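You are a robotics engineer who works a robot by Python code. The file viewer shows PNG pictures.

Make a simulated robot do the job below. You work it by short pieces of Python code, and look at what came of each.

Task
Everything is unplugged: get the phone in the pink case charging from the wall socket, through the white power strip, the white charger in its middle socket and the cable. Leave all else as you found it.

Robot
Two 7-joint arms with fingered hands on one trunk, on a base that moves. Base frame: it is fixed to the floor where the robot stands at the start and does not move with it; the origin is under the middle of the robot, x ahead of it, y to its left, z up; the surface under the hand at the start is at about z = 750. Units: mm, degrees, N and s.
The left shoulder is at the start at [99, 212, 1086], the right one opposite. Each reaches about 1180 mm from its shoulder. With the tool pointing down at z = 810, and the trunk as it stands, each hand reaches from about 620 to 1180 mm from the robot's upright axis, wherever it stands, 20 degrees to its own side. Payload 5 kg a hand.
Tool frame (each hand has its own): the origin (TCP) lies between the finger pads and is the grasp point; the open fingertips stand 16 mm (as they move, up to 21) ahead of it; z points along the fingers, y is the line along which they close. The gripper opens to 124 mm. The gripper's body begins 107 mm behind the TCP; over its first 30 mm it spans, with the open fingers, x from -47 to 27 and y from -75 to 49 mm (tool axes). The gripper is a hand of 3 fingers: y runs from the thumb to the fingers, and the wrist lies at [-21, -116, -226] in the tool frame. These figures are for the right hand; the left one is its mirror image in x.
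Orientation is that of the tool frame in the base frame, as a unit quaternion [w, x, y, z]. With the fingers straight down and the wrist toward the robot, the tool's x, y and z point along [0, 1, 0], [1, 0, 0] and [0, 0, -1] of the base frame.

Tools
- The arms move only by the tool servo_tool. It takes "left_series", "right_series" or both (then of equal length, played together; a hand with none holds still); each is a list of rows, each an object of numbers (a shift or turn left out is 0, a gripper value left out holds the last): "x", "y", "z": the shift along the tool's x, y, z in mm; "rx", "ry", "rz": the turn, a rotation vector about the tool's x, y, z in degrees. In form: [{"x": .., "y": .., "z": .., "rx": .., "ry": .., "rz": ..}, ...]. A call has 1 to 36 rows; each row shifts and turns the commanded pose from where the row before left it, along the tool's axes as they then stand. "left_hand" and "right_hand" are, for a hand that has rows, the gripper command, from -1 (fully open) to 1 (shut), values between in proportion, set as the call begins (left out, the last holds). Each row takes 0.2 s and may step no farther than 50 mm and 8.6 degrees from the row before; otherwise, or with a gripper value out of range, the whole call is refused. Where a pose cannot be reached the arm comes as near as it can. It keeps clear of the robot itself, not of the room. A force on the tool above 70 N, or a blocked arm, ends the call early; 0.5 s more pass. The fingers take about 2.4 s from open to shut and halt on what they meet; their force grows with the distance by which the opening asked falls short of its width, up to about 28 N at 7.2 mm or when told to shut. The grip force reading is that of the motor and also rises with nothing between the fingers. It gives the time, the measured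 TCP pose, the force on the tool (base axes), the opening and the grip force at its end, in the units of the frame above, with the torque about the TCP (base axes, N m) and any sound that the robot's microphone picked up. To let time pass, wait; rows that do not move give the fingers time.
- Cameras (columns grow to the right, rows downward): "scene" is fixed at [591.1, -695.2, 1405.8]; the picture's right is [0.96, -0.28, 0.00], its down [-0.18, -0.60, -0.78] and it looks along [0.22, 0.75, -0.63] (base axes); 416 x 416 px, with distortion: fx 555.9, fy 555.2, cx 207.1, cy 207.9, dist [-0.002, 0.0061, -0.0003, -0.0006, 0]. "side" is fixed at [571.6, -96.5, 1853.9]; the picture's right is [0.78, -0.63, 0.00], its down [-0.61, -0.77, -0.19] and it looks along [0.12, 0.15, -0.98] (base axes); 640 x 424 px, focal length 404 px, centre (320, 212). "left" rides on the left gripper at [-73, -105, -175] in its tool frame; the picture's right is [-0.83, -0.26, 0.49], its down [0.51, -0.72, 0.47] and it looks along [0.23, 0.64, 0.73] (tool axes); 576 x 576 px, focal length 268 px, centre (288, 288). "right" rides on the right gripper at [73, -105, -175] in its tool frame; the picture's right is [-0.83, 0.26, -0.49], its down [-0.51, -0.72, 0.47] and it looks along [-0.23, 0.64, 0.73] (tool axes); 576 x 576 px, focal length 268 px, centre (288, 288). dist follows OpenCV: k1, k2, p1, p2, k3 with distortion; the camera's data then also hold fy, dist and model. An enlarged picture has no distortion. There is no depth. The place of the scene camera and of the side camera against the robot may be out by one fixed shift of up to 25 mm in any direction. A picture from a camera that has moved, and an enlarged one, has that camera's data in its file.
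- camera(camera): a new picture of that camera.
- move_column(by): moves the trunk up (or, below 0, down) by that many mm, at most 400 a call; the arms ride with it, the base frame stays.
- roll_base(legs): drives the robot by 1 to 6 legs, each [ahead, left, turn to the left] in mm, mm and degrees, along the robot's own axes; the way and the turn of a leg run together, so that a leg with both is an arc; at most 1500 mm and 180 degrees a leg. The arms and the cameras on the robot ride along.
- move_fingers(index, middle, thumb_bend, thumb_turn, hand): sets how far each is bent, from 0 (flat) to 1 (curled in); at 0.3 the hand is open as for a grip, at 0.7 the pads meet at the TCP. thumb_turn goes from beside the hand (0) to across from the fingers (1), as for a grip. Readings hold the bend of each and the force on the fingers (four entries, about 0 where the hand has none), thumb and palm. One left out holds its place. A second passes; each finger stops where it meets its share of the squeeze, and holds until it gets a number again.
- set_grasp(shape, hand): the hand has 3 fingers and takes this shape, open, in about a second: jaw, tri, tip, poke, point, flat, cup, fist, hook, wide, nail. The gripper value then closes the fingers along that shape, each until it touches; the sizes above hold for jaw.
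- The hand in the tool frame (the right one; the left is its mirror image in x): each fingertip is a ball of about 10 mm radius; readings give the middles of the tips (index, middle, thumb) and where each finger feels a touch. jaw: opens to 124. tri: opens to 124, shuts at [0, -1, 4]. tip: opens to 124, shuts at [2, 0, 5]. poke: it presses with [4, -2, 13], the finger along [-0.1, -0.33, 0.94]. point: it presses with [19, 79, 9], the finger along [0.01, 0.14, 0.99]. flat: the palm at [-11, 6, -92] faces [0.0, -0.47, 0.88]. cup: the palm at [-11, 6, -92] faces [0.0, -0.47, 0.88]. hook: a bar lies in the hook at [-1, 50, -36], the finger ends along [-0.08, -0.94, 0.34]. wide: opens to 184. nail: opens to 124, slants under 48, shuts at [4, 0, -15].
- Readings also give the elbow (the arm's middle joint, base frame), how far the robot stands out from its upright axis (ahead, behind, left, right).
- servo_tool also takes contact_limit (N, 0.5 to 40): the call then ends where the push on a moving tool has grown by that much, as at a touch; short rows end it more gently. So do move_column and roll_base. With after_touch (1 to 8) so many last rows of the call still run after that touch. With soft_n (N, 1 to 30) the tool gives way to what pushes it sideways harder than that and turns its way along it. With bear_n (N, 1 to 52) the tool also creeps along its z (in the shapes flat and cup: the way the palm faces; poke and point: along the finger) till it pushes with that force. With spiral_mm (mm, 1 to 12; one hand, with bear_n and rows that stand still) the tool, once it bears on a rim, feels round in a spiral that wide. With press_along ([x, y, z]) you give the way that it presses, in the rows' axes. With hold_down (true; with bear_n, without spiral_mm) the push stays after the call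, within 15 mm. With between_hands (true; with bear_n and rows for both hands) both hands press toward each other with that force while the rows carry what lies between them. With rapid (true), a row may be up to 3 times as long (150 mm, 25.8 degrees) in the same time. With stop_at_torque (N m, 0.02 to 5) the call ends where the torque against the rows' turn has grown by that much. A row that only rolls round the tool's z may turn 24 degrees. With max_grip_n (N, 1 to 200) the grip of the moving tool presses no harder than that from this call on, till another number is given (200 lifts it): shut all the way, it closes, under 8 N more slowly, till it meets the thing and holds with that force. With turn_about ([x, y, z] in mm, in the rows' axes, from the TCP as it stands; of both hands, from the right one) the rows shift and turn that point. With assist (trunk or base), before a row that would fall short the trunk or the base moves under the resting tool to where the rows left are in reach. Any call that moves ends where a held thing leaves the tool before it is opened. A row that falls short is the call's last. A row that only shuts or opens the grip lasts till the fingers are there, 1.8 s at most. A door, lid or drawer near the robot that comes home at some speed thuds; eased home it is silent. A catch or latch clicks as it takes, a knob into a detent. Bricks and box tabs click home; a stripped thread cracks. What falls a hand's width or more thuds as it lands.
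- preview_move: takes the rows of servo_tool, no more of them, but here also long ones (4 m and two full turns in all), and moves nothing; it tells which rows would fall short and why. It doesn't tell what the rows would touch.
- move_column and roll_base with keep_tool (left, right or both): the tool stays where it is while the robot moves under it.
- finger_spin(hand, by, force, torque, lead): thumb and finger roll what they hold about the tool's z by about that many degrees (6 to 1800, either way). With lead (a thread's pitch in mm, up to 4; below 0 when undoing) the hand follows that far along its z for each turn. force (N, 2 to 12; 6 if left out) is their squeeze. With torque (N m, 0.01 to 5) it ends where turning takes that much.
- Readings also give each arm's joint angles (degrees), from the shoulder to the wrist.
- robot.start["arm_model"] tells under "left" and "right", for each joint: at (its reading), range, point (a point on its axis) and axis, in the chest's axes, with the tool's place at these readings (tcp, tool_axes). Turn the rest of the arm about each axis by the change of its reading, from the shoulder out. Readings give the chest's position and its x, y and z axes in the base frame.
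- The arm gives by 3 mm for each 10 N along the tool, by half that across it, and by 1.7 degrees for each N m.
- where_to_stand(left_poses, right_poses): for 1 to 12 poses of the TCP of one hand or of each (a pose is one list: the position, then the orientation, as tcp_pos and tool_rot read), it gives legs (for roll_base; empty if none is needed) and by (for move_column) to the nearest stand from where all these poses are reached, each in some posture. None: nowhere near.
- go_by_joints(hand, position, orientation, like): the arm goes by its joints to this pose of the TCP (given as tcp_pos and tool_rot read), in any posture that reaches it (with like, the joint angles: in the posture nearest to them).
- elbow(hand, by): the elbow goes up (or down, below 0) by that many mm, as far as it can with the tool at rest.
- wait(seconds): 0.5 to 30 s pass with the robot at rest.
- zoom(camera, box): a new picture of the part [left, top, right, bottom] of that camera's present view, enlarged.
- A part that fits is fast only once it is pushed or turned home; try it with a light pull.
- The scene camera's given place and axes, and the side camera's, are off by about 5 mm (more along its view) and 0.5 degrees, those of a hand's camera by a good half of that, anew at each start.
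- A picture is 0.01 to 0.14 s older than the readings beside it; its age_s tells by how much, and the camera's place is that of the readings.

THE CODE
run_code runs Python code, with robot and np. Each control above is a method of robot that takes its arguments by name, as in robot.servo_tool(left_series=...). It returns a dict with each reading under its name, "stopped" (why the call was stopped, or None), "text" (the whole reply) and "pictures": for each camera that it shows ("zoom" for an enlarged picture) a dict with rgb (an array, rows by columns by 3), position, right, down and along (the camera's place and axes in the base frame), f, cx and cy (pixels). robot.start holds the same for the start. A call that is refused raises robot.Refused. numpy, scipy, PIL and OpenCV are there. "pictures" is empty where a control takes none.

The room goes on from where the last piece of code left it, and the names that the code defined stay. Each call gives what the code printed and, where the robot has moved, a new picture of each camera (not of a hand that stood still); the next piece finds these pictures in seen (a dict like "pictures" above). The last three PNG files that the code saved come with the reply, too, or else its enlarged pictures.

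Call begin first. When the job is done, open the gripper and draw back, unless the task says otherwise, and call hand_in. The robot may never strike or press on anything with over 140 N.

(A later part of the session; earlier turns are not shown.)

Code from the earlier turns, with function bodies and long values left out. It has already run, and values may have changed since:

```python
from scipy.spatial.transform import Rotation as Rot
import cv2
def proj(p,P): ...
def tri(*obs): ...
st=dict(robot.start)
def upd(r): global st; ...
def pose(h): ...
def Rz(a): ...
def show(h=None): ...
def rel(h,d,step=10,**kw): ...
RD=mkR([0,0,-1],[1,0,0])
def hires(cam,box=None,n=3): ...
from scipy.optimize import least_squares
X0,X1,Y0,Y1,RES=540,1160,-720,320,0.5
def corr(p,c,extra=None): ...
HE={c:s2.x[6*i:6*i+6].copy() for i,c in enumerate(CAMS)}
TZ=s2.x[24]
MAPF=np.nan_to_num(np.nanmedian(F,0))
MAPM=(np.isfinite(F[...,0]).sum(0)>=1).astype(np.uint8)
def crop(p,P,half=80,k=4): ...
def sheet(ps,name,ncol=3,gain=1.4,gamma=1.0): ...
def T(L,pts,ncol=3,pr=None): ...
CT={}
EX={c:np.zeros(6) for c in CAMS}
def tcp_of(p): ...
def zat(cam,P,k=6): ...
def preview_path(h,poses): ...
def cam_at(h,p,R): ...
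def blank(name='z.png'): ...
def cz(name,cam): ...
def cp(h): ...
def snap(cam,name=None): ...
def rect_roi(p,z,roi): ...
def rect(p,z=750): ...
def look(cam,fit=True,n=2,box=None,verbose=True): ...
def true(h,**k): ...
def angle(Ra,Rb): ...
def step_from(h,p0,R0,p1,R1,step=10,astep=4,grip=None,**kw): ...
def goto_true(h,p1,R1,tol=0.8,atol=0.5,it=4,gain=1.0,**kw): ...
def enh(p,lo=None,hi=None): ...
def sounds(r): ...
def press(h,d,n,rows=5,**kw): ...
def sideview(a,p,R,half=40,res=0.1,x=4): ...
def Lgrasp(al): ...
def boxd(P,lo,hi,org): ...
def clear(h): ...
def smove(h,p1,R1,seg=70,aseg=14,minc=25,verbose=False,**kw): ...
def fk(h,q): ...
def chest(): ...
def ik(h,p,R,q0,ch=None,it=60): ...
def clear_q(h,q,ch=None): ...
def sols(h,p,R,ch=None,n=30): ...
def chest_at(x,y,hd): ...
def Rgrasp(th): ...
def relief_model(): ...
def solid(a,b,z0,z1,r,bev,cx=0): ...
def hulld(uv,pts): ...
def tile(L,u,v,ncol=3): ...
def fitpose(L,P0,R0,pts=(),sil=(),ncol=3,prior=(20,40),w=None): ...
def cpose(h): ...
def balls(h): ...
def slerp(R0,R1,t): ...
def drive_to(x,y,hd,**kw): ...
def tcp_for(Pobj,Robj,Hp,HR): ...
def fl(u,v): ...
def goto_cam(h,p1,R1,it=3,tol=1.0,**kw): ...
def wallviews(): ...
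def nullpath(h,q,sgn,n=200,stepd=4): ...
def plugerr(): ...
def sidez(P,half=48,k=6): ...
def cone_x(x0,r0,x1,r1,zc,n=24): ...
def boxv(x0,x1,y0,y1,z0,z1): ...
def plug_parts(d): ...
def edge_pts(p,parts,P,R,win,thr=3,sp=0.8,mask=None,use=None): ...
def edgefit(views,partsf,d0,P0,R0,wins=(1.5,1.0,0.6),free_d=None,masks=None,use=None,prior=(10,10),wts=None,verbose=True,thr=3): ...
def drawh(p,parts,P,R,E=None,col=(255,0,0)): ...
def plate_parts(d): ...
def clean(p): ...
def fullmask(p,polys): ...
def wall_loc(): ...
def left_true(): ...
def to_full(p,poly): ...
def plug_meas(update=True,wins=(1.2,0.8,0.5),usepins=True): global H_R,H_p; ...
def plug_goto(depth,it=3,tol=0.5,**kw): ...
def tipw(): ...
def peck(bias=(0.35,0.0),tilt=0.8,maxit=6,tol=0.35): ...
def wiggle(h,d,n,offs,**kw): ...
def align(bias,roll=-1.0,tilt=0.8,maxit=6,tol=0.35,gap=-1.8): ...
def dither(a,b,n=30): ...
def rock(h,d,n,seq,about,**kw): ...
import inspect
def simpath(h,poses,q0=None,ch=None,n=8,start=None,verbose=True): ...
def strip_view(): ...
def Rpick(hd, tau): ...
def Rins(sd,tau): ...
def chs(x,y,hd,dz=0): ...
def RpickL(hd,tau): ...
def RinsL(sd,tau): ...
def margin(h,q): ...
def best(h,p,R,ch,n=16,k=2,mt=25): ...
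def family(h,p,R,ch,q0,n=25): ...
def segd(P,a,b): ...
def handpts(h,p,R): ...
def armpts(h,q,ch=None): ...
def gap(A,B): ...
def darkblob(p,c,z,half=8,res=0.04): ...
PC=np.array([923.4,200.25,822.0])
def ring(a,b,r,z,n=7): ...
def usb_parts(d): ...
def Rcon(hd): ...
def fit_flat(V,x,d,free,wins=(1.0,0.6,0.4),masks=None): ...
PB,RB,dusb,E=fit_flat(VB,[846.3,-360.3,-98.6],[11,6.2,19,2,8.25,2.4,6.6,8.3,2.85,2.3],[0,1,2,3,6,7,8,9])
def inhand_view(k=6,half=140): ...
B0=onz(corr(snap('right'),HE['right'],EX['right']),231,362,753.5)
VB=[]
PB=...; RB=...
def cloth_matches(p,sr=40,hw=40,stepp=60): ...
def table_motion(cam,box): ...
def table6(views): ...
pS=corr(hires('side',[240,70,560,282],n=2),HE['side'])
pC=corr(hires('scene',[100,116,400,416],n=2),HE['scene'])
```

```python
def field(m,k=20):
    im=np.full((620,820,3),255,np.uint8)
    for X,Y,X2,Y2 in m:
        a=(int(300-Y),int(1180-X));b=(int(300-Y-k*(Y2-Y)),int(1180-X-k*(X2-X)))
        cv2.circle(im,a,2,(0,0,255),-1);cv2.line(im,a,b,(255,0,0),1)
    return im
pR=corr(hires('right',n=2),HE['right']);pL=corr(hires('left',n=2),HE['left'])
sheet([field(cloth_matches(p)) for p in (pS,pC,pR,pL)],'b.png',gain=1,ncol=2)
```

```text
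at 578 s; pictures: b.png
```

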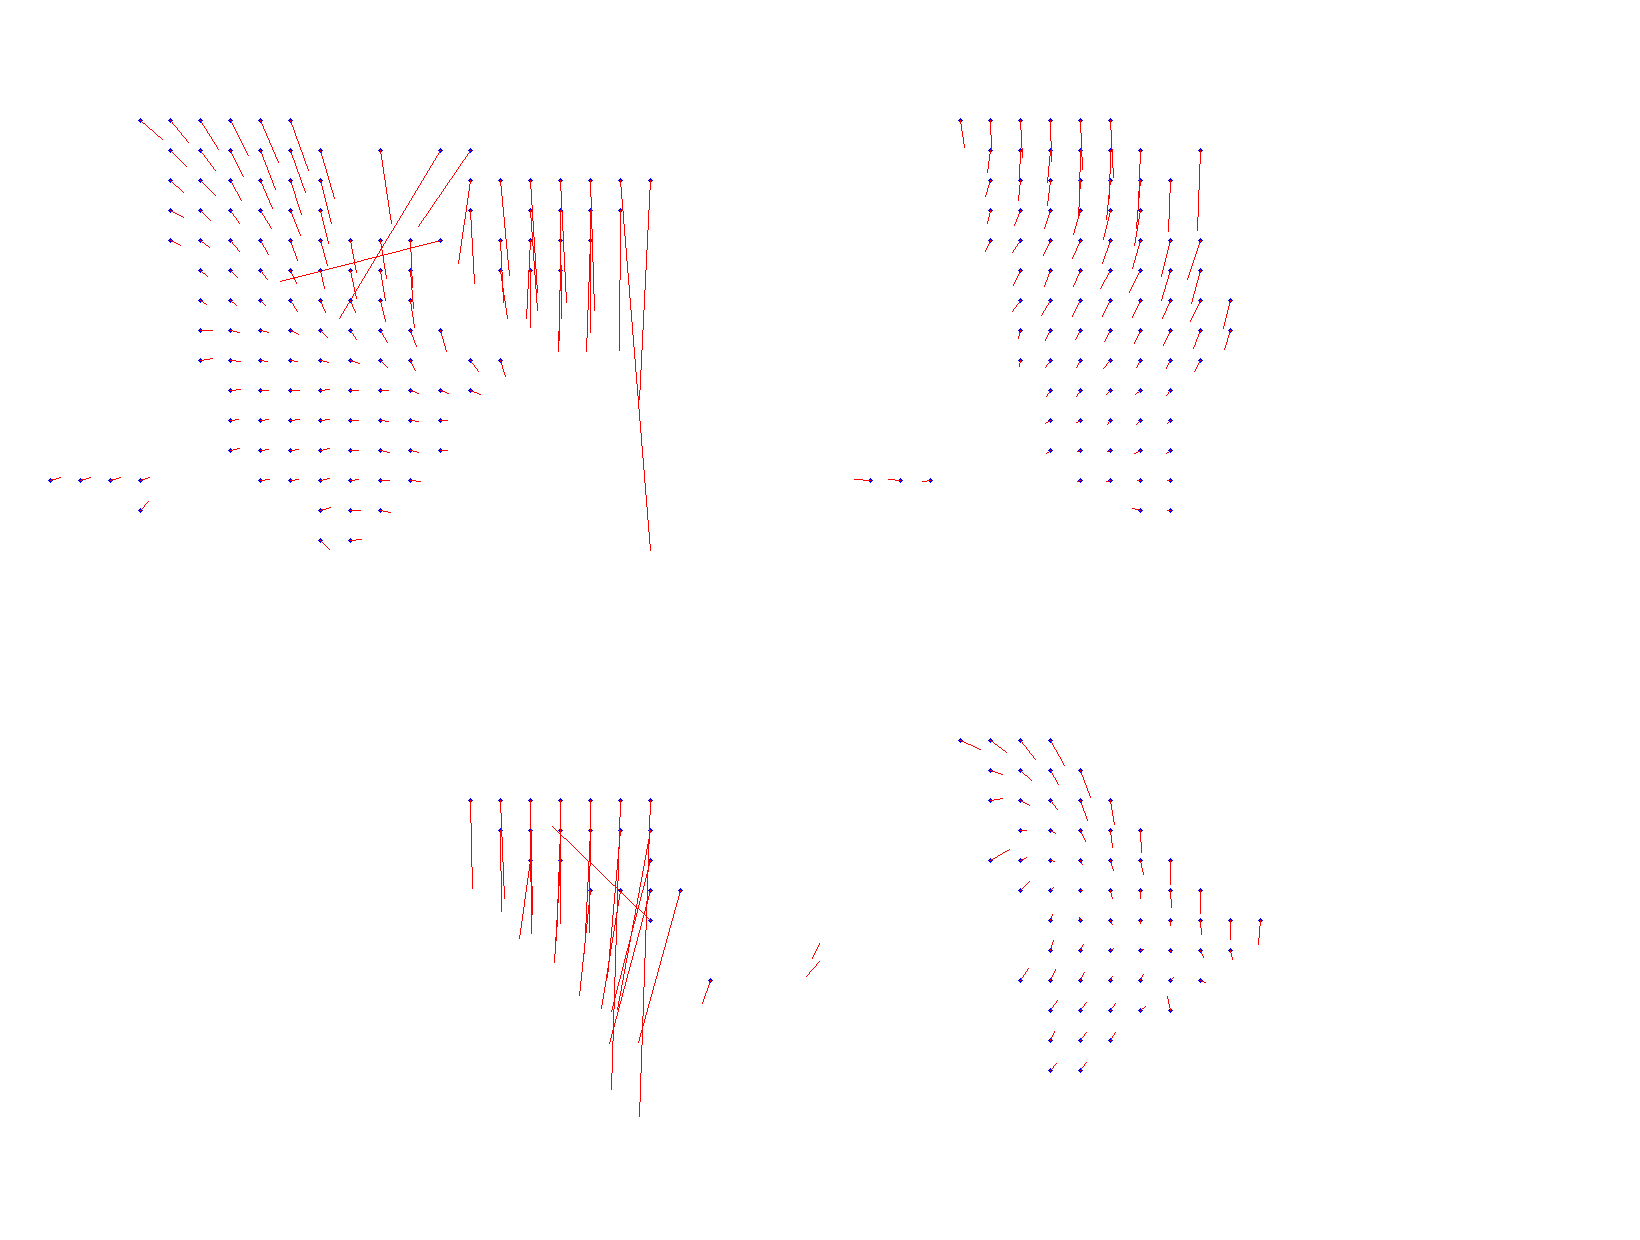

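```python
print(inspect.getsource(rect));print(MAPF.shape,X0,Y0)
smove('right',[640,-120,950],Rz(5)@RD);show('right')
EX['side']=np.array([-0.02,0.45,0.06,0,0,0])
def remap(box=[230,50,638,424-2],n=4):
    global MAPF,MAPM
    W=box[2]-box[0];box=[box[0],box[1],box[0]+W//n*n,box[1]+int(W//n*424/640)*n]
    Fs=[];Ms=[]
    for b in ([230,50,550,262],[310,212,630,424]):
        p=corr(hires('side',b,n=3),HE['side'],EX['side']);B,mb,rgb=rect(p,TZ);Fs.append(B);Ms.append(mb)
    m0=cv2.erode(Ms[0].astype(np.uint8),np.ones((25,25),np.uint8))>0
    MAPF=np.where(m0[...,None],Fs[0],Fs[1]).astype(Fs[0].dtype);MAPM=(m0|(Ms[1]>0)).astype(Ms[0].dtype)
MAPF0,MAPM0=MAPF.copy(),MAPM.copy()
remap()
look('right');look('left');look('scene',n=2,box=[100,116,400,416])
sheet([np.clip(128+MAPF[::2,::2]*500,0,255)*(MAPM[::2,::2,None]>0),np.clip(128+MAPF0[::2,::2]*500,0,255)],'a.png',gain=1)
```

```text
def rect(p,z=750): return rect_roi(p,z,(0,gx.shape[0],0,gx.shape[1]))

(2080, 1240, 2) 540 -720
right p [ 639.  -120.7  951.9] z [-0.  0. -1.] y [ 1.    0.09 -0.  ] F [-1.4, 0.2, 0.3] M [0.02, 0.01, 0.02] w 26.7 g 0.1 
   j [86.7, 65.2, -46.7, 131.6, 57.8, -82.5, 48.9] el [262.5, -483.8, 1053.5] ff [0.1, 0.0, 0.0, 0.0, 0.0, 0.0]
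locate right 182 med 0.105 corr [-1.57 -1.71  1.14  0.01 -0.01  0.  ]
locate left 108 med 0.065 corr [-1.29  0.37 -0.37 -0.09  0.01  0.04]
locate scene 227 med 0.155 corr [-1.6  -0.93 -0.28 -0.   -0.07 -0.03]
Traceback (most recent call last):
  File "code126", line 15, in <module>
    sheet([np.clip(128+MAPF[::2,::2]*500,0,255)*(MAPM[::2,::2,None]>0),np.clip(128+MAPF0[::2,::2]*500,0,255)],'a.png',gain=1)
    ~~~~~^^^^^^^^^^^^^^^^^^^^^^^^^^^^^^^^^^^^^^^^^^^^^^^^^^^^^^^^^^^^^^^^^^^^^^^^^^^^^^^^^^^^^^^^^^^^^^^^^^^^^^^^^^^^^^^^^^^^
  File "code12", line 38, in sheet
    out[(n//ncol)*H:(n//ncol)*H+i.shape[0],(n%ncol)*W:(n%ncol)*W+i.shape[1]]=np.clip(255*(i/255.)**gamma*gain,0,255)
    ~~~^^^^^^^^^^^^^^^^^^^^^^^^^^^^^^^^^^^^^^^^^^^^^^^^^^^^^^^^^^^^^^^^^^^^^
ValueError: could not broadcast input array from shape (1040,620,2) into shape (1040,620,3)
at 587 s; pictures: scene, right, side, 1740_zoom.png, 1741_zoom.png, 1742_zoom.png
```

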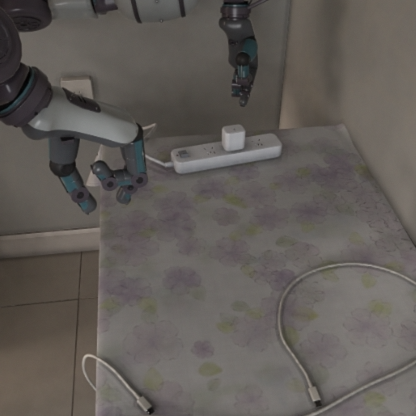

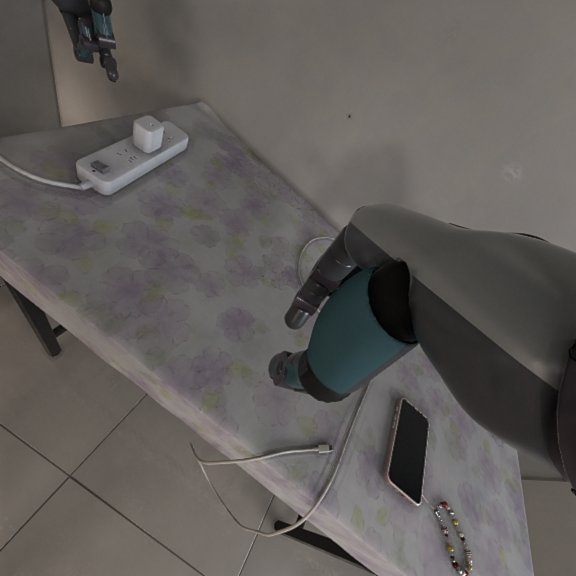

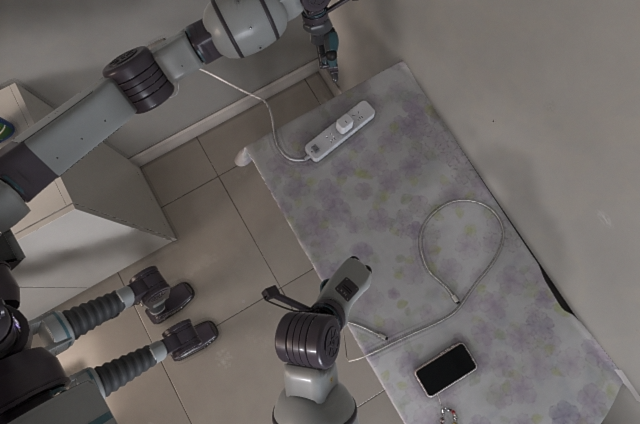

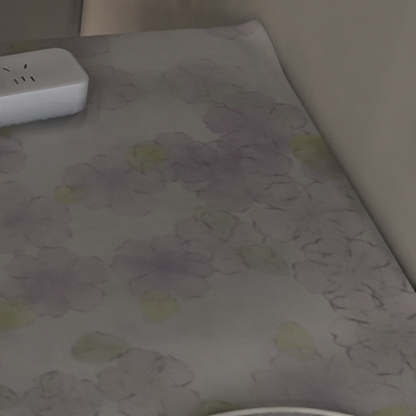

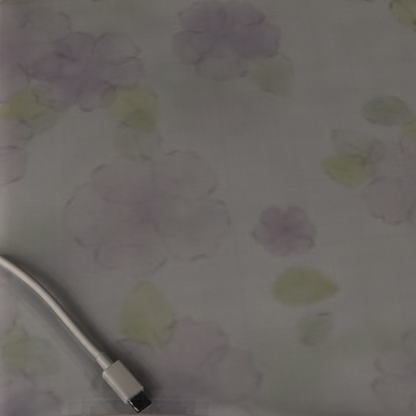

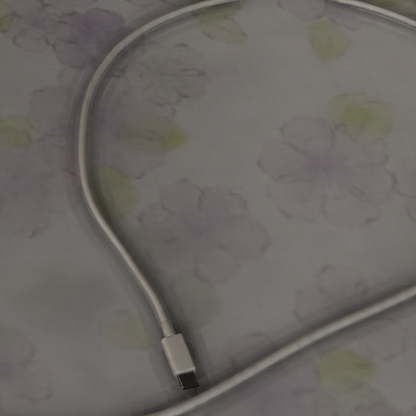

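```python
def remap():
    global MAPF,MAPM
    Fs=[];Ms=[]
    for b in ([230,50,550,262],[310,212,630,424]):
        p=corr(hires('side',b,n=4),HE['side'],EX['side']);B,mb,rgb=rect(p,TZ);Fs.append(B);Ms.append(mb)
    m0=cv2.erode(Ms[0].astype(np.uint8),np.ones((25,25),np.uint8))>0
    MAPF=np.where(m0[...,None],Fs[0],Fs[1]).astype(Fs[0].dtype);MAPM=(m0|(Ms[1]>0)).astype(Ms[0].dtype)
remap()
look('right');look('left');look('scene',n=2,box=[100,116,400,416])
s=clean(enh(crop(zat('side',B0,k=8),B0,half=80,k=4)));PB,RB,_,E=fit_flat([s],[856.5,-353.9,-95],dusb,[],wins=(1.5,1.0,0.6))
RpB=Rpick(-94.7,45)
print(simpath('right',[(np.array([856,-345,830.]),RpB),(np.array([856,-345,762.]),RpB),(np.array([856,-330,880.]),RpB),(np.array([880,-50,930.]),slerp(RpB,Rins(1,45),0.5)),(np.array([925,200,900.]),Rins(1,45)),(np.array([925,200,835.]),Rins(1,45))]))
sheet([drawh(s,usb_parts(dusb),PB,RB)],'a.png',gain=1)
```

```text
locate right 186 med 0.042 corr [-0.54 -0.07  0.89 -0.06 -0.01 -0.05]
locate left 109 med 0.042 corr [-1.42  0.88  0.41 -0.01 -0.09  0.08]
locate scene 228 med 0.058 corr [-0.23 -0.11  0.59 -0.03 -0.   -0.03]
med 0.1629297052609639 [ 854.57 -353.31  -98.71] [10.63  7.34 18.72  3.07  8.25  2.4   7.13  7.59  2.83  2.44]
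[ 856. -345.  830.] [ 93.  50. -67.  92.  16. -84.  26.] {'cab': 593, 'items': 509, 'table': 127, 'wallL': 886} [ 368. -411. 1010.]
[ 856. -345.  762.] [ 89.  48. -68.  88.  13. -80.  30.] {'cab': 593, 'items': 509, 'table': 59, 'wallL': 887} [ 365. -401.  985.]
[ 856. -330.  880.] [ 96.  49. -66.  94.  18. -88.  24.] {'cab': 593, 'items': 509, 'table': 73, 'wallL': 887} [ 377. -410. 1026.]
[880. -50. 930.] [  92.   25.  -55.   98.    4. -112.   77.] {'cab': 593, 'items': 509, 'table': 161, 'wallL': 673} [ 475. -252.  955.]
  fail at 0.25 toward [925. 200. 900.] [  90.82   21.73  -54.14   96.7     0.86 -112.63   83.84]
None
at 587 s; pictures: a.png
```

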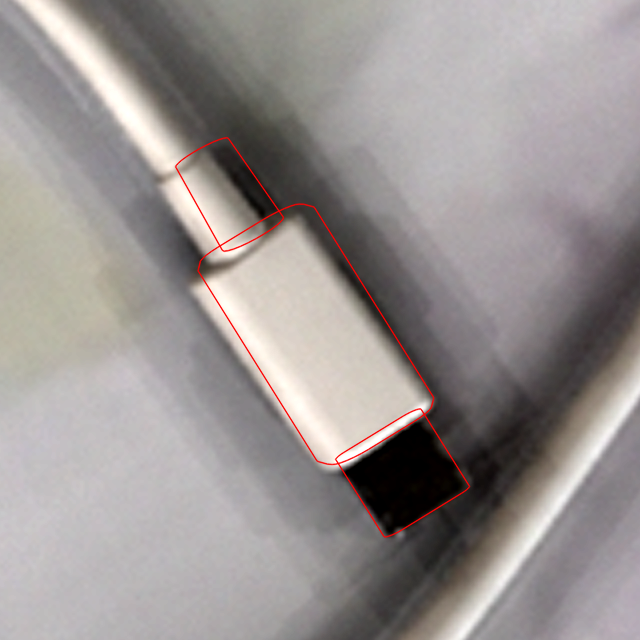

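```python
for t_ in (15,25,35,45,60):
    R_=Rins(1,t_);p_=PC+[0,0,12]-R_@[2,0,9]
    for dz in (0,40):
        F=[f for f in family('right',p_+[0,0,dz],R_,chest(),[77,0,-55,75,-40,-95,150])]
        F.sort(key=lambda f:-f[0])
        print(t_,dz,[(round(f[0]),f[1],np.round(f[2]).tolist()) for f in F if f[1]>20][:2])
```

```text
15 0 [(18, 32, [66.0, -5.0, -48.0, 80.0, -54.0, -88.0, 154.0]), (14, 33, [71.0, -1.0, -56.0, 80.0, -47.0, -93.0, 158.0])]
15 40 [(17, 55, [68.0, -6.0, -48.0, 83.0, -53.0, -90.0, 150.0]), (17, 57, [73.0, -1.0, -55.0, 83.0, -46.0, -95.0, 155.0])]
25 0 [(18, 55, [73.0, -3.0, -53.0, 81.0, -40.0, -97.0, 149.0]), (16, 53, [68.0, -7.0, -45.0, 81.0, -48.0, -92.0, 144.0])]
25 40 [(16, 78, [74.0, -3.0, -52.0, 84.0, -39.0, -99.0, 145.0]), (15, 75, [69.0, -8.0, -45.0, 84.0, -48.0, -94.0, 140.0])]
35 0 [(14, 75, [74.0, -5.0, -50.0, 80.0, -34.0, -101.0, 140.0]), (14, 72, [69.0, -9.0, -42.0, 80.0, -43.0, -97.0, 134.0])]
35 40 [(13, 95, [71.0, -10.0, -41.0, 83.0, -43.0, -99.0, 131.0]), (11, 99, [76.0, -5.0, -49.0, 83.0, -34.0, -104.0, 137.0])]
45 0 [(11, 91, [72.0, -12.0, -39.0, 78.0, -39.0, -102.0, 126.0]), (9, 95, [77.0, -7.0, -47.0, 78.0, -30.0, -106.0, 132.0])]
45 40 [(11, 112, [74.0, -12.0, -38.0, 80.0, -39.0, -104.0, 123.0]), (7, 117, [79.0, -7.0, -46.0, 80.0, -29.0, -108.0, 129.0])]
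60 0 [(5, 119, [78.0, -15.0, -34.0, 71.0, -34.0, -110.0, 116.0]), (3, 119, [75.0, -20.0, -26.0, 71.0, -44.0, -105.0, 111.0])]
60 40 [(3, 138, [80.0, -16.0, -33.0, 73.0, -34.0, -112.0, 114.0]), (2, 141, [77.0, -21.0, -25.0, 73.0, -44.0, -108.0, 108.0])]
at 587 s; pictures: none, as the robot has not moved
```

```python
tau=28;RpB=Rpick(-94.7,tau)
smove('right',[865,-375,815],RpB)
upd(robot.servo_tool(right_series=[{}]*3,right_hand=0.84));print(st['right_fingertips'],st['right_width'])
upd(robot.servo_tool(right_series=[{}]*3,right_hand=0.70));print(st['right_fingertips'],st['right_width'])
look('right')
v=clean(enh(crop(zat('right',B0,k=6),B0,half=150,k=2)))
PB,RB,_,E=fit_flat([v,s],[854.2,-354.2,-94.7],dusb,[],wins=(1.2,0.8,0.5))
sheet([drawh(v,usb_parts(dusb),PB,RB),drawh(s,usb_parts(dusb),PB,RB)],'a.png',gain=1)
```

```text
[[2.8, 14.9, 5.1], [-13.3, -4.3, -57.2], [-0.5, -16.4, 3.6]] 9.0
[[2.1, 18.9, 5.3], [-13.3, -4.3, -57.2], [0.4, -19.7, 2.7]] 18.0
locate right 53 med 0.039 corr [ 0.17  0.62  0.21  0.01  0.   -0.  ]
med 0.07778794159894029 [ 854.45 -353.2   -94.35] [10.63  7.34 18.72  3.07  8.25  2.4   7.13  7.59  2.83  2.44]
at 598 s; pictures: scene, right, side, a.png
```

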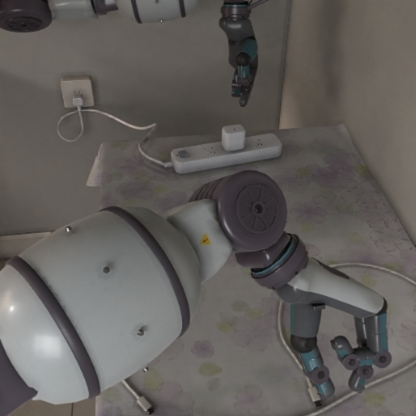

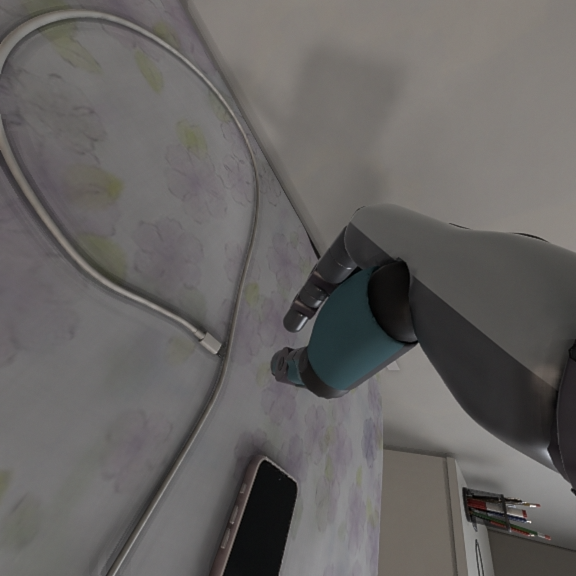

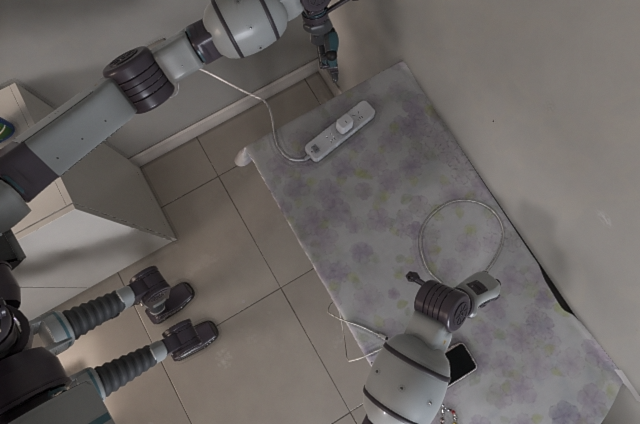

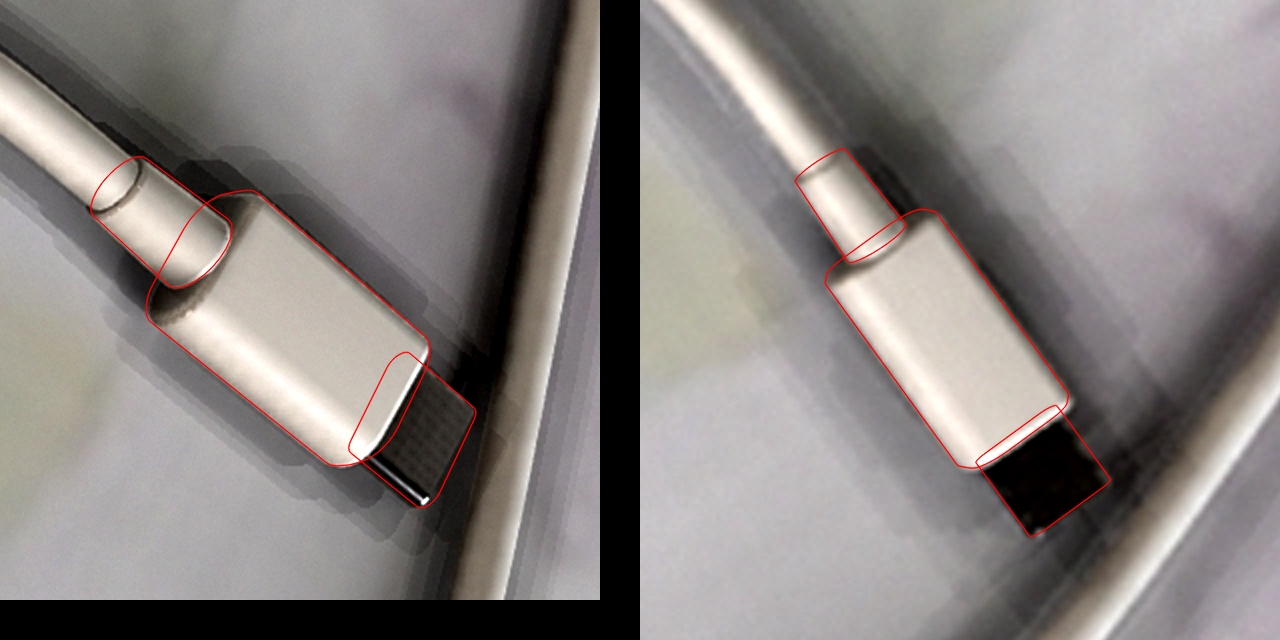

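```python
U=np.array([3.0,31.3,1.7]);U/=np.linalg.norm(U);QU=Rot.align_vectors([[0,1,0]],[U])[0].as_matrix()
MID=np.array([1.2,-0.7,4.3])
hdB=-94.4;RpB=Rpick(hdB,tau)@QU
G=PB-12*RB[:,2];G[2]=759.9;pg=G-RpB@MID;print(G,pg)
p,R=goto_true('right',pg+[0,0,10],RpB,tol=0.7,it=3,step=10)
r=step_from('right',p,R,pg+[0,0,-3],RpB,step=1,contact_limit=1.5);show('right')
p,R=true('right',verbose=False);ft=np.array(st['right_fingertips']);print(p-pg,p+ft@R.T,st.get('right_touch'))
a=zat('right',G,k=5);c=zat('scene',G,k=6)
sheet([enh(a),enh(c)],'a.png',gain=1)
```

```text
[ 855.36 -341.23  759.9 ] [ 855.78 -340.34  764.31]
  right err [-11.75  32.15 -41.03] 6.19
  right err [-0.66  1.46 -1.35] 0.21
  right err [0.19 0.33 1.41] 0.27
  right err [ 0.25 -0.25 -0.2 ] 0.18
STOPPED stopped in row 9 (right hand): the force on the tool changed by as much as was asked; the commanded pose now lies on the row's line, as far along as the tool got
right p [ 855.  -339.9  767.7] z [ 0.02 -0.47 -0.88] y [ 0.99 -0.14  0.09] F [0.2, 1.0, 0.3] M [0.03, 0.02, 0.0] w 18.4 g 0.1 
   j [85.0, 52.2, -60.0, 91.6, 21.0, -71.9, 37.1] el [332.1, -424.6, 984.2] ff [0.0, 0.0, 0.1, 0.0, 0.5, 0.0]
STOPPED stopped in row 9 (right hand): the force on the tool changed by as much as was asked; the commanded pose now lies on the row's line, as far along as the tool got
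[-0.21  0.79  4.17] [[ 874.67 -342.74  764.61]
 [ 848.03 -323.59  824.65]
 [ 836.26 -337.83  764.06]] [None, None, [3.9, -24.1, 15.8]]
at 603 s; pictures: scene, right, side, a.png
```

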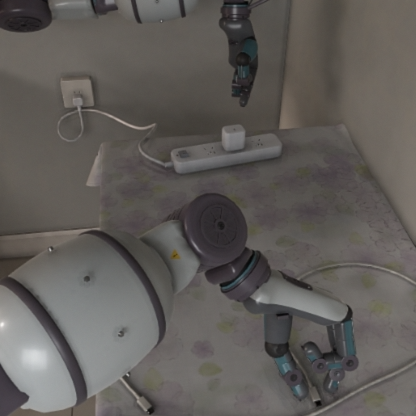

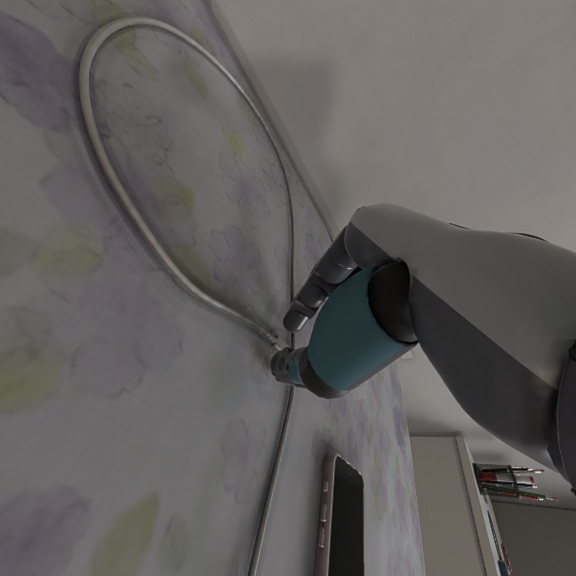

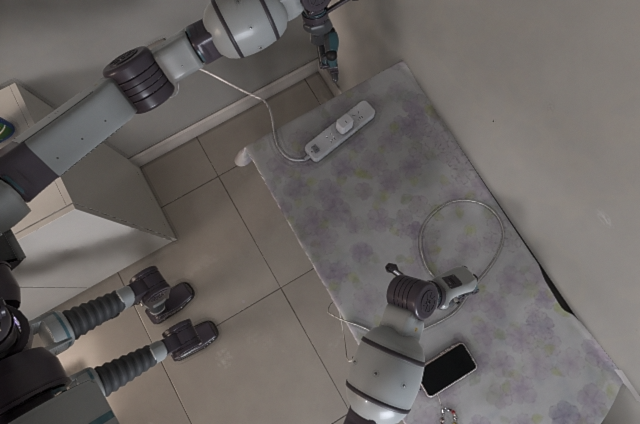

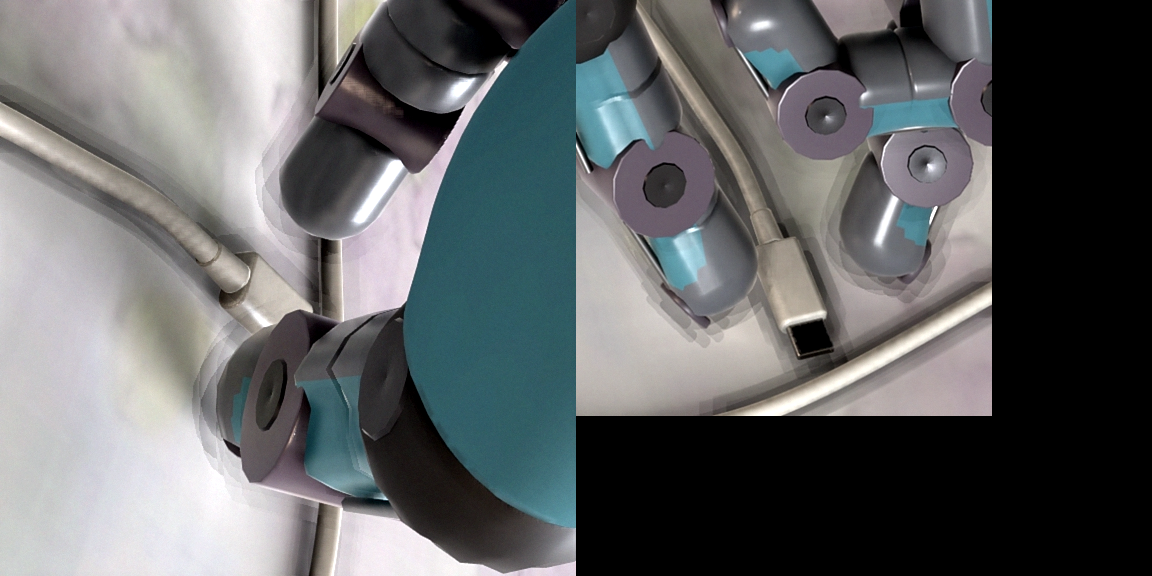

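```python
tau=58;R58=Rpick(hdB,tau)@QU
G=PB-13.5*RB[:,2];G[2]=759.9
print(simpath('right',[(G+[0,0,30]-R58@MID,R58),(G-R58@MID,R58)]))
print('camera at',G-R58@MID+R58@CT['right'][0])
rel('right',[0,0,25],step=8)
smove('right',G+[0,0,30]-R58@MID,R58,minc=15);show('right')
look('right')
c=zat('scene',[820,-260,790],k=2);s=zat('side',[820,-260,790],k=3)
sheet([enh(c),enh(s)],'a.png',gain=1)
```

```text
[ 856. -337.  793.] [ 89.  46. -71.  91.  -2. -87.  31.] {'cab': 592, 'items': 508, 'table': 37, 'wallL': 887} [ 376. -391.  976.]
[ 856. -337.  763.] [ 88.  45. -72.  89.  -3. -86.  33.] {'cab': 592, 'items': 508, 'table': 7, 'wallL': 887} [ 375. -385.  964.]
[ 87.67  45.27 -72.25  88.81  -3.25 -85.64  32.74]
camera at [ 762.18 -142.98  781.87]
right p [ 854.8 -335.9  791.4] z [-0.01 -0.85 -0.52] y [ 0.99 -0.08  0.11] F [-0.6, 0.4, 0.1] M [0.01, -0.02, 0.04] w 18.4 g 0.0 
   j [88.8, 46.0, -71.1, 90.7, -2.3, -87.2, 30.5] el [373.4, -389.5, 973.6] ff [0.1, 0.1, 0.0, 0.1, 0.0, 0.0]
locate right 6 med 0.031 corr [ 0.42  0.25 -1.2  -0.16  0.01  0.36]
at 608 s; pictures: scene, right, side, a.png
```

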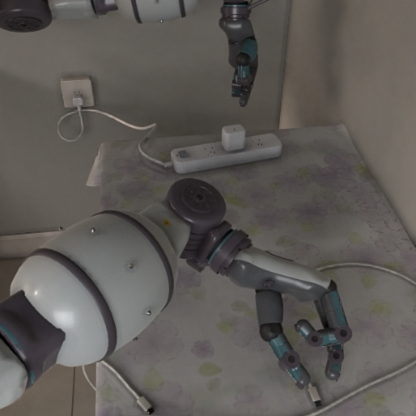

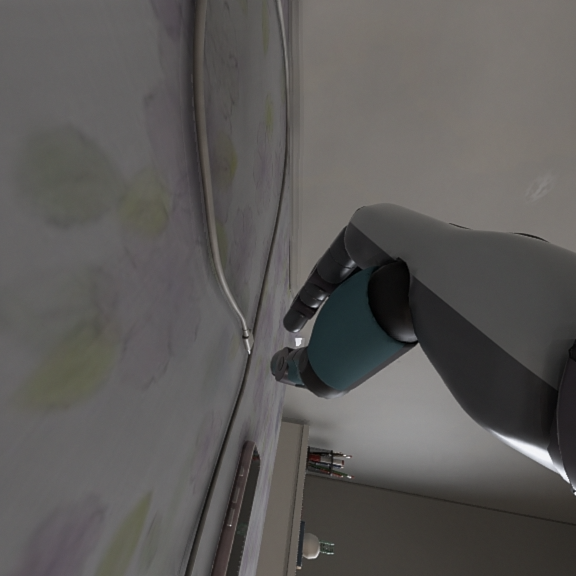

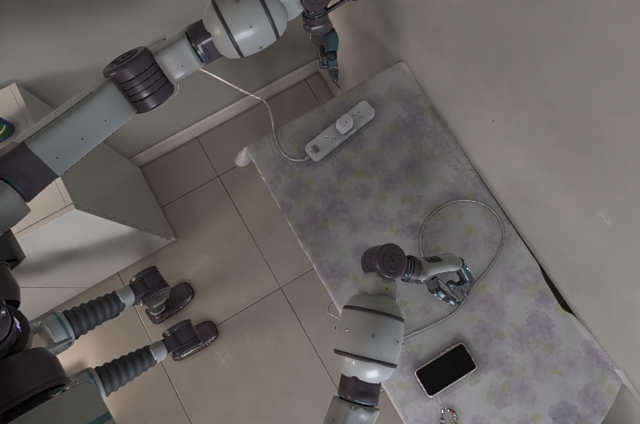

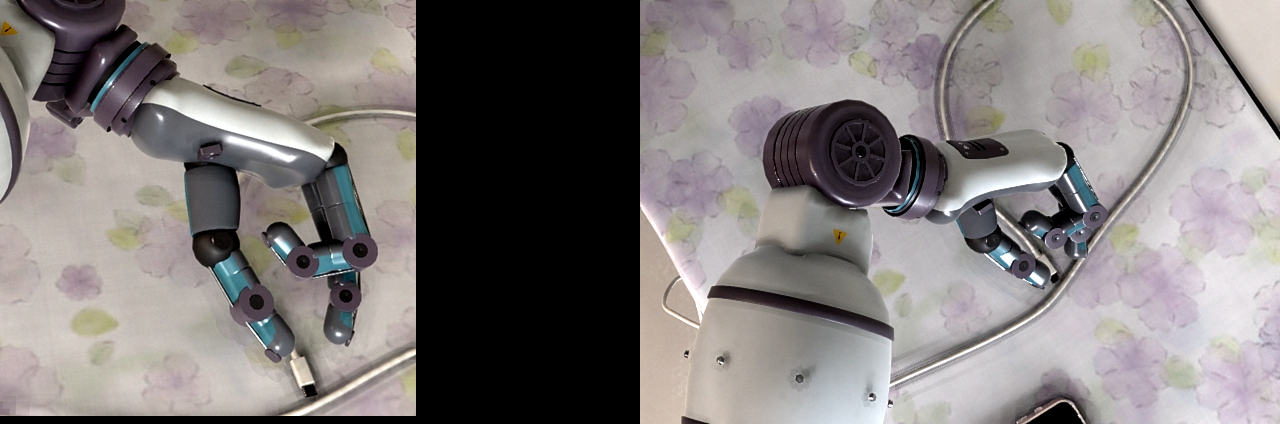

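```python
pg=G-R58@MID
p,R=pose('right');step_from('right',p,R,pg+[0,0,8],R58,step=4,contact_limit=2)
p,R=pose('right');print(p-pg)
r=step_from('right',p,R,pg+[0,0,-3],R58,step=1,contact_limit=1.5);show('right')
p,R=pose('right');ft=np.array(st['right_fingertips']);print(p-pg,p+ft@R.T,st.get('right_touch'))
EX['right']=np.zeros(6)
a=zat('right',G,k=5);c=zat('scene',G,k=6);s=zat('side',G,k=8)
sheet([enh(a),enh(c),enh(s)],'a.png',gain=1)
```

```text
[ 1.45 -1.13  8.55]
STOPPED stopped in row 10 (right hand): the force on the tool changed by as much as was asked; the commanded pose now lies on the row's line, as far along as the tool got
right p [ 855.  -336.1  764.3] z [-0.01 -0.85 -0.53] y [ 0.99 -0.08  0.11] F [0.3, -0.2, 1.0] M [0.0, 0.03, 0.03] w 18.3 g 0.1 
   j [87.8, 45.3, -72.2, 88.9, -3.0, -85.8, 32.6] el [375.7, -384.1, 966.7] ff [0.1, 0.0, 0.0, 0.0, 0.1, 0.0]
STOPPED stopped in row 10 (right hand): the force on the tool changed by as much as was asked; the commanded pose now lies on the row's line, as far along as the tool got
[-1.05  0.67  1.05] [[ 873.93 -341.09  761.77]
 [ 849.75 -294.11  805.24]
 [ 834.79 -337.33  761.71]] [None, None, [3.9, -24.1, 15.8]]
at 612 s; pictures: scene, right, side, a.png
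```

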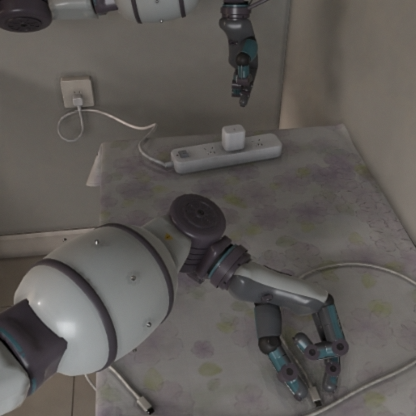

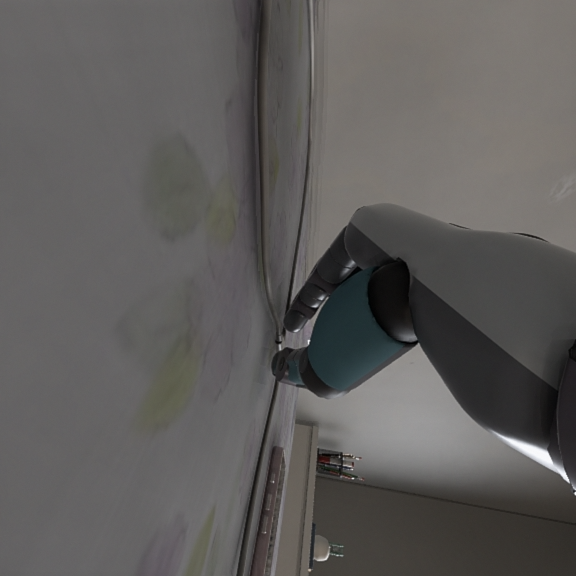

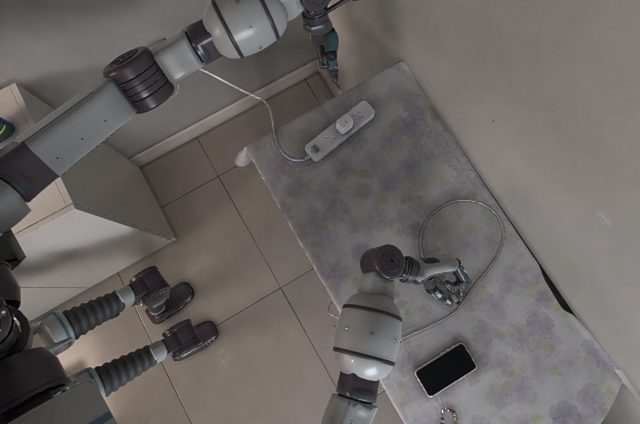

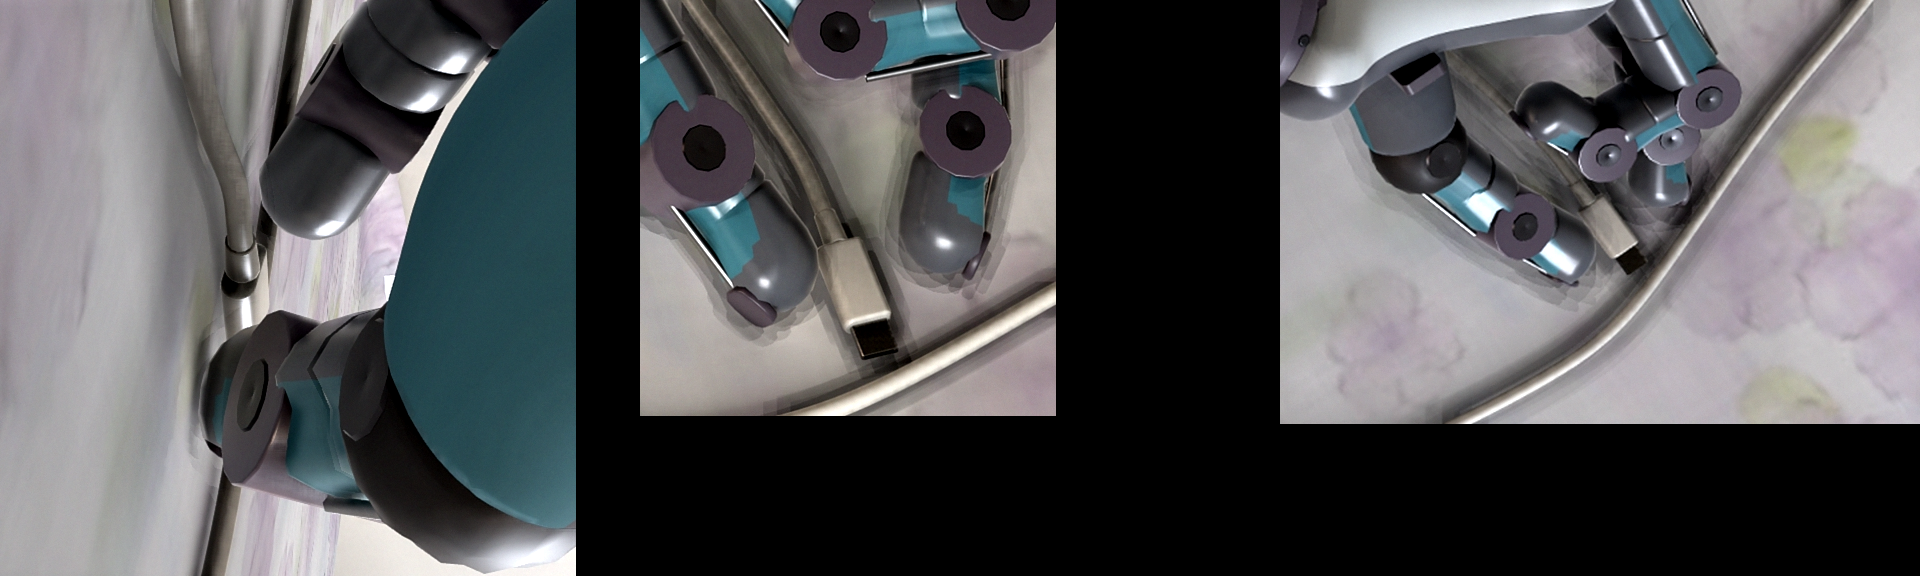

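```python
print(tri([(c,131,268),(s,1562-1280,252)]) if False else '')
for k in ('right_touch',): st.pop(k,None)
r=upd(robot.servo_tool(right_series=[{}]*10,right_hand=1,max_grip_n=7));show('right')
p,R=pose('right');ft=np.array(st['right_fingertips']);print(ft,p+ft@R.T,st.get('right_touch'))
if st.get('right_touch'): print([None if t is None else (p+R@t).round(1) for t in st['right_touch']])
a=zat('right',G,k=6);c=zat('scene',G,k=8);s=zat('side',G,k=10)
sheet([enh(a),enh(c),enh(s)],'a.png',gain=1)
```

```text
right p [ 855.9 -336.   765.7] z [-0.01 -0.85 -0.53] y [ 0.99 -0.08  0.11] F [-0.7, -0.4, 4.6] M [0.0, 0.03, -0.02] w 0.0 g 6.9 
   j [87.8, 45.3, -72.2, 88.9, -3.0, -85.8, 32.6] el [375.2, -385.3, 965.1] ff [0.0, 0.2, 0.0, 0.0, 0.0, 0.1]
[[  3.7   7.1   7. ]
 [-12.9  -3.9 -71.1]
 [ -0.8  -6.5   3.8]] [[ 863.35 -340.61  759.67]
 [ 851.2  -281.97  813.61]
 [ 849.3  -339.11  763.66]] None
at 615 s; pictures: scene, right, side, a.png
```

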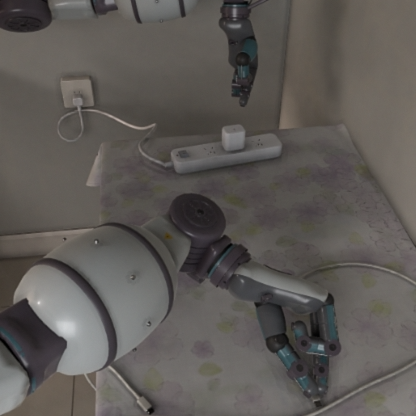

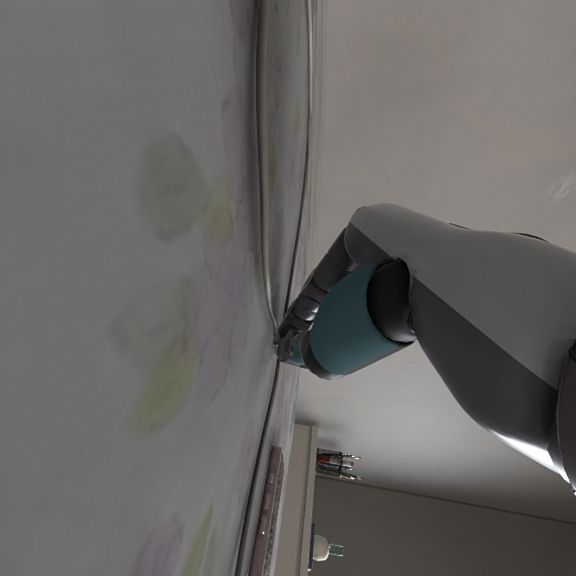

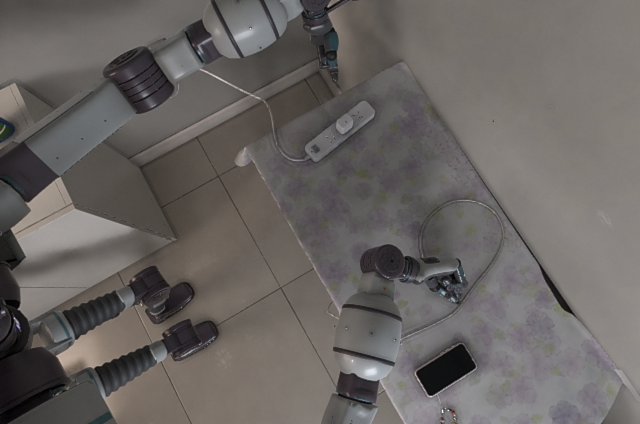

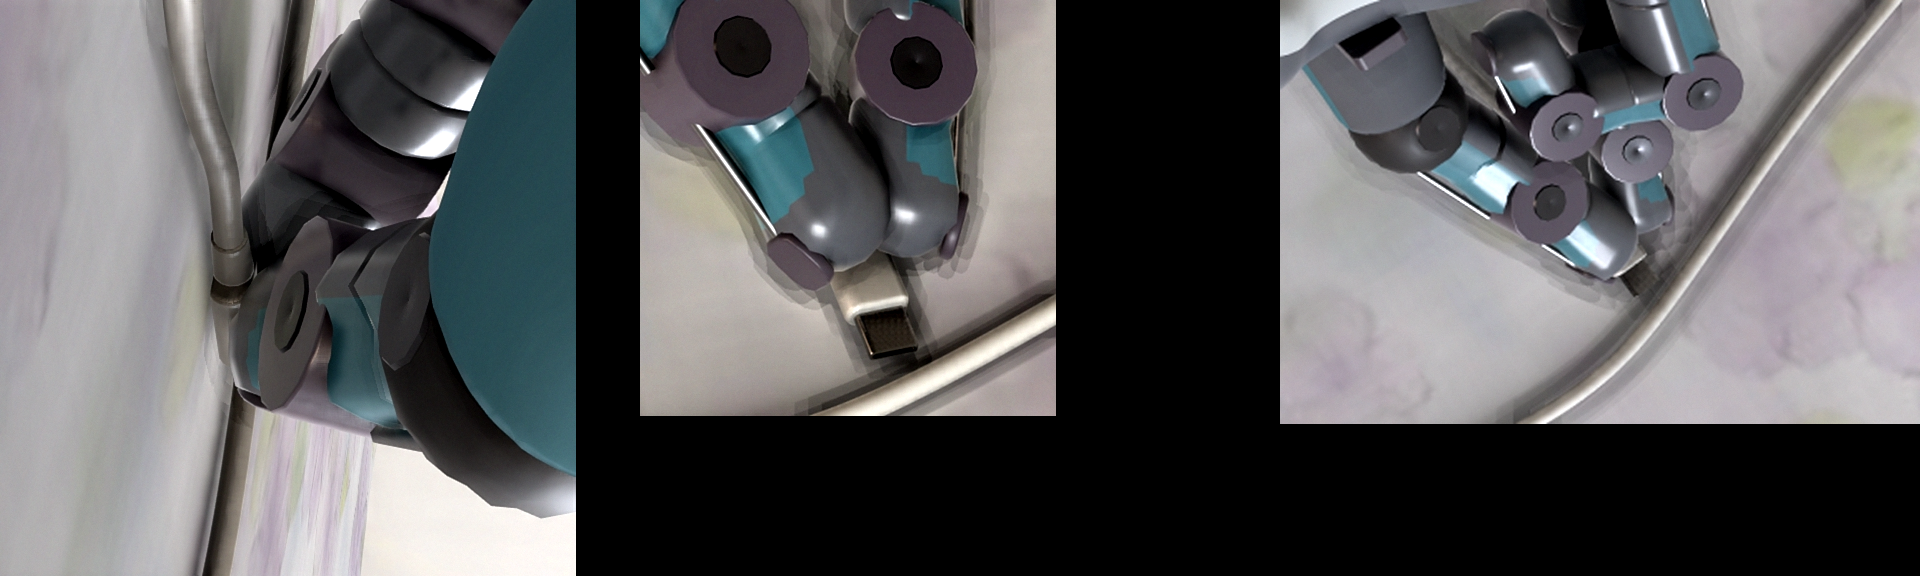

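```python
try:
    print(tri([(c,193,222),(s,326,246)]));print(tri([(c,268,212),(s,367,205)]))
except Exception as e: print(e)
r=upd(robot.servo_tool(right_series=[{}]*6,right_hand=0.7,max_grip_n=200));show('right')
p,R=pose('right');ft=np.array(st['right_fingertips']);print(ft,p+ft@R.T)
a=zat('right',G,k=6);c=zat('scene',G,k=8);s=zat('side',G,k=10)
sheet([enh(a),enh(c),enh(s)],'a.png',gain=1)
```

```text
not enough values to unpack (expected 3, got 2)
right p [ 855.1 -334.8  765.5] z [-0.01 -0.85 -0.53] y [ 0.99 -0.08  0.11] F [0.1, 0.2, 1.4] M [0.0, 0.05, 0.02] w 18.5 g 0.1 
   j [87.8, 45.3, -72.2, 88.9, -2.9, -85.8, 32.6] el [375.2, -385.3, 965.1] ff [0.1, 0.0, 0.0, 0.1, 0.3, 0.1]
[[  1.9  19.    5.7]
 [-12.9  -5.  -56.4]
 [  0.  -21.7   4.2]] [[ 874.1  -340.24  762.94]
 [ 849.2  -293.22  805.61]
 [ 833.54 -336.55  760.94]]
at 617 s; pictures: scene, right, side, a.png
```

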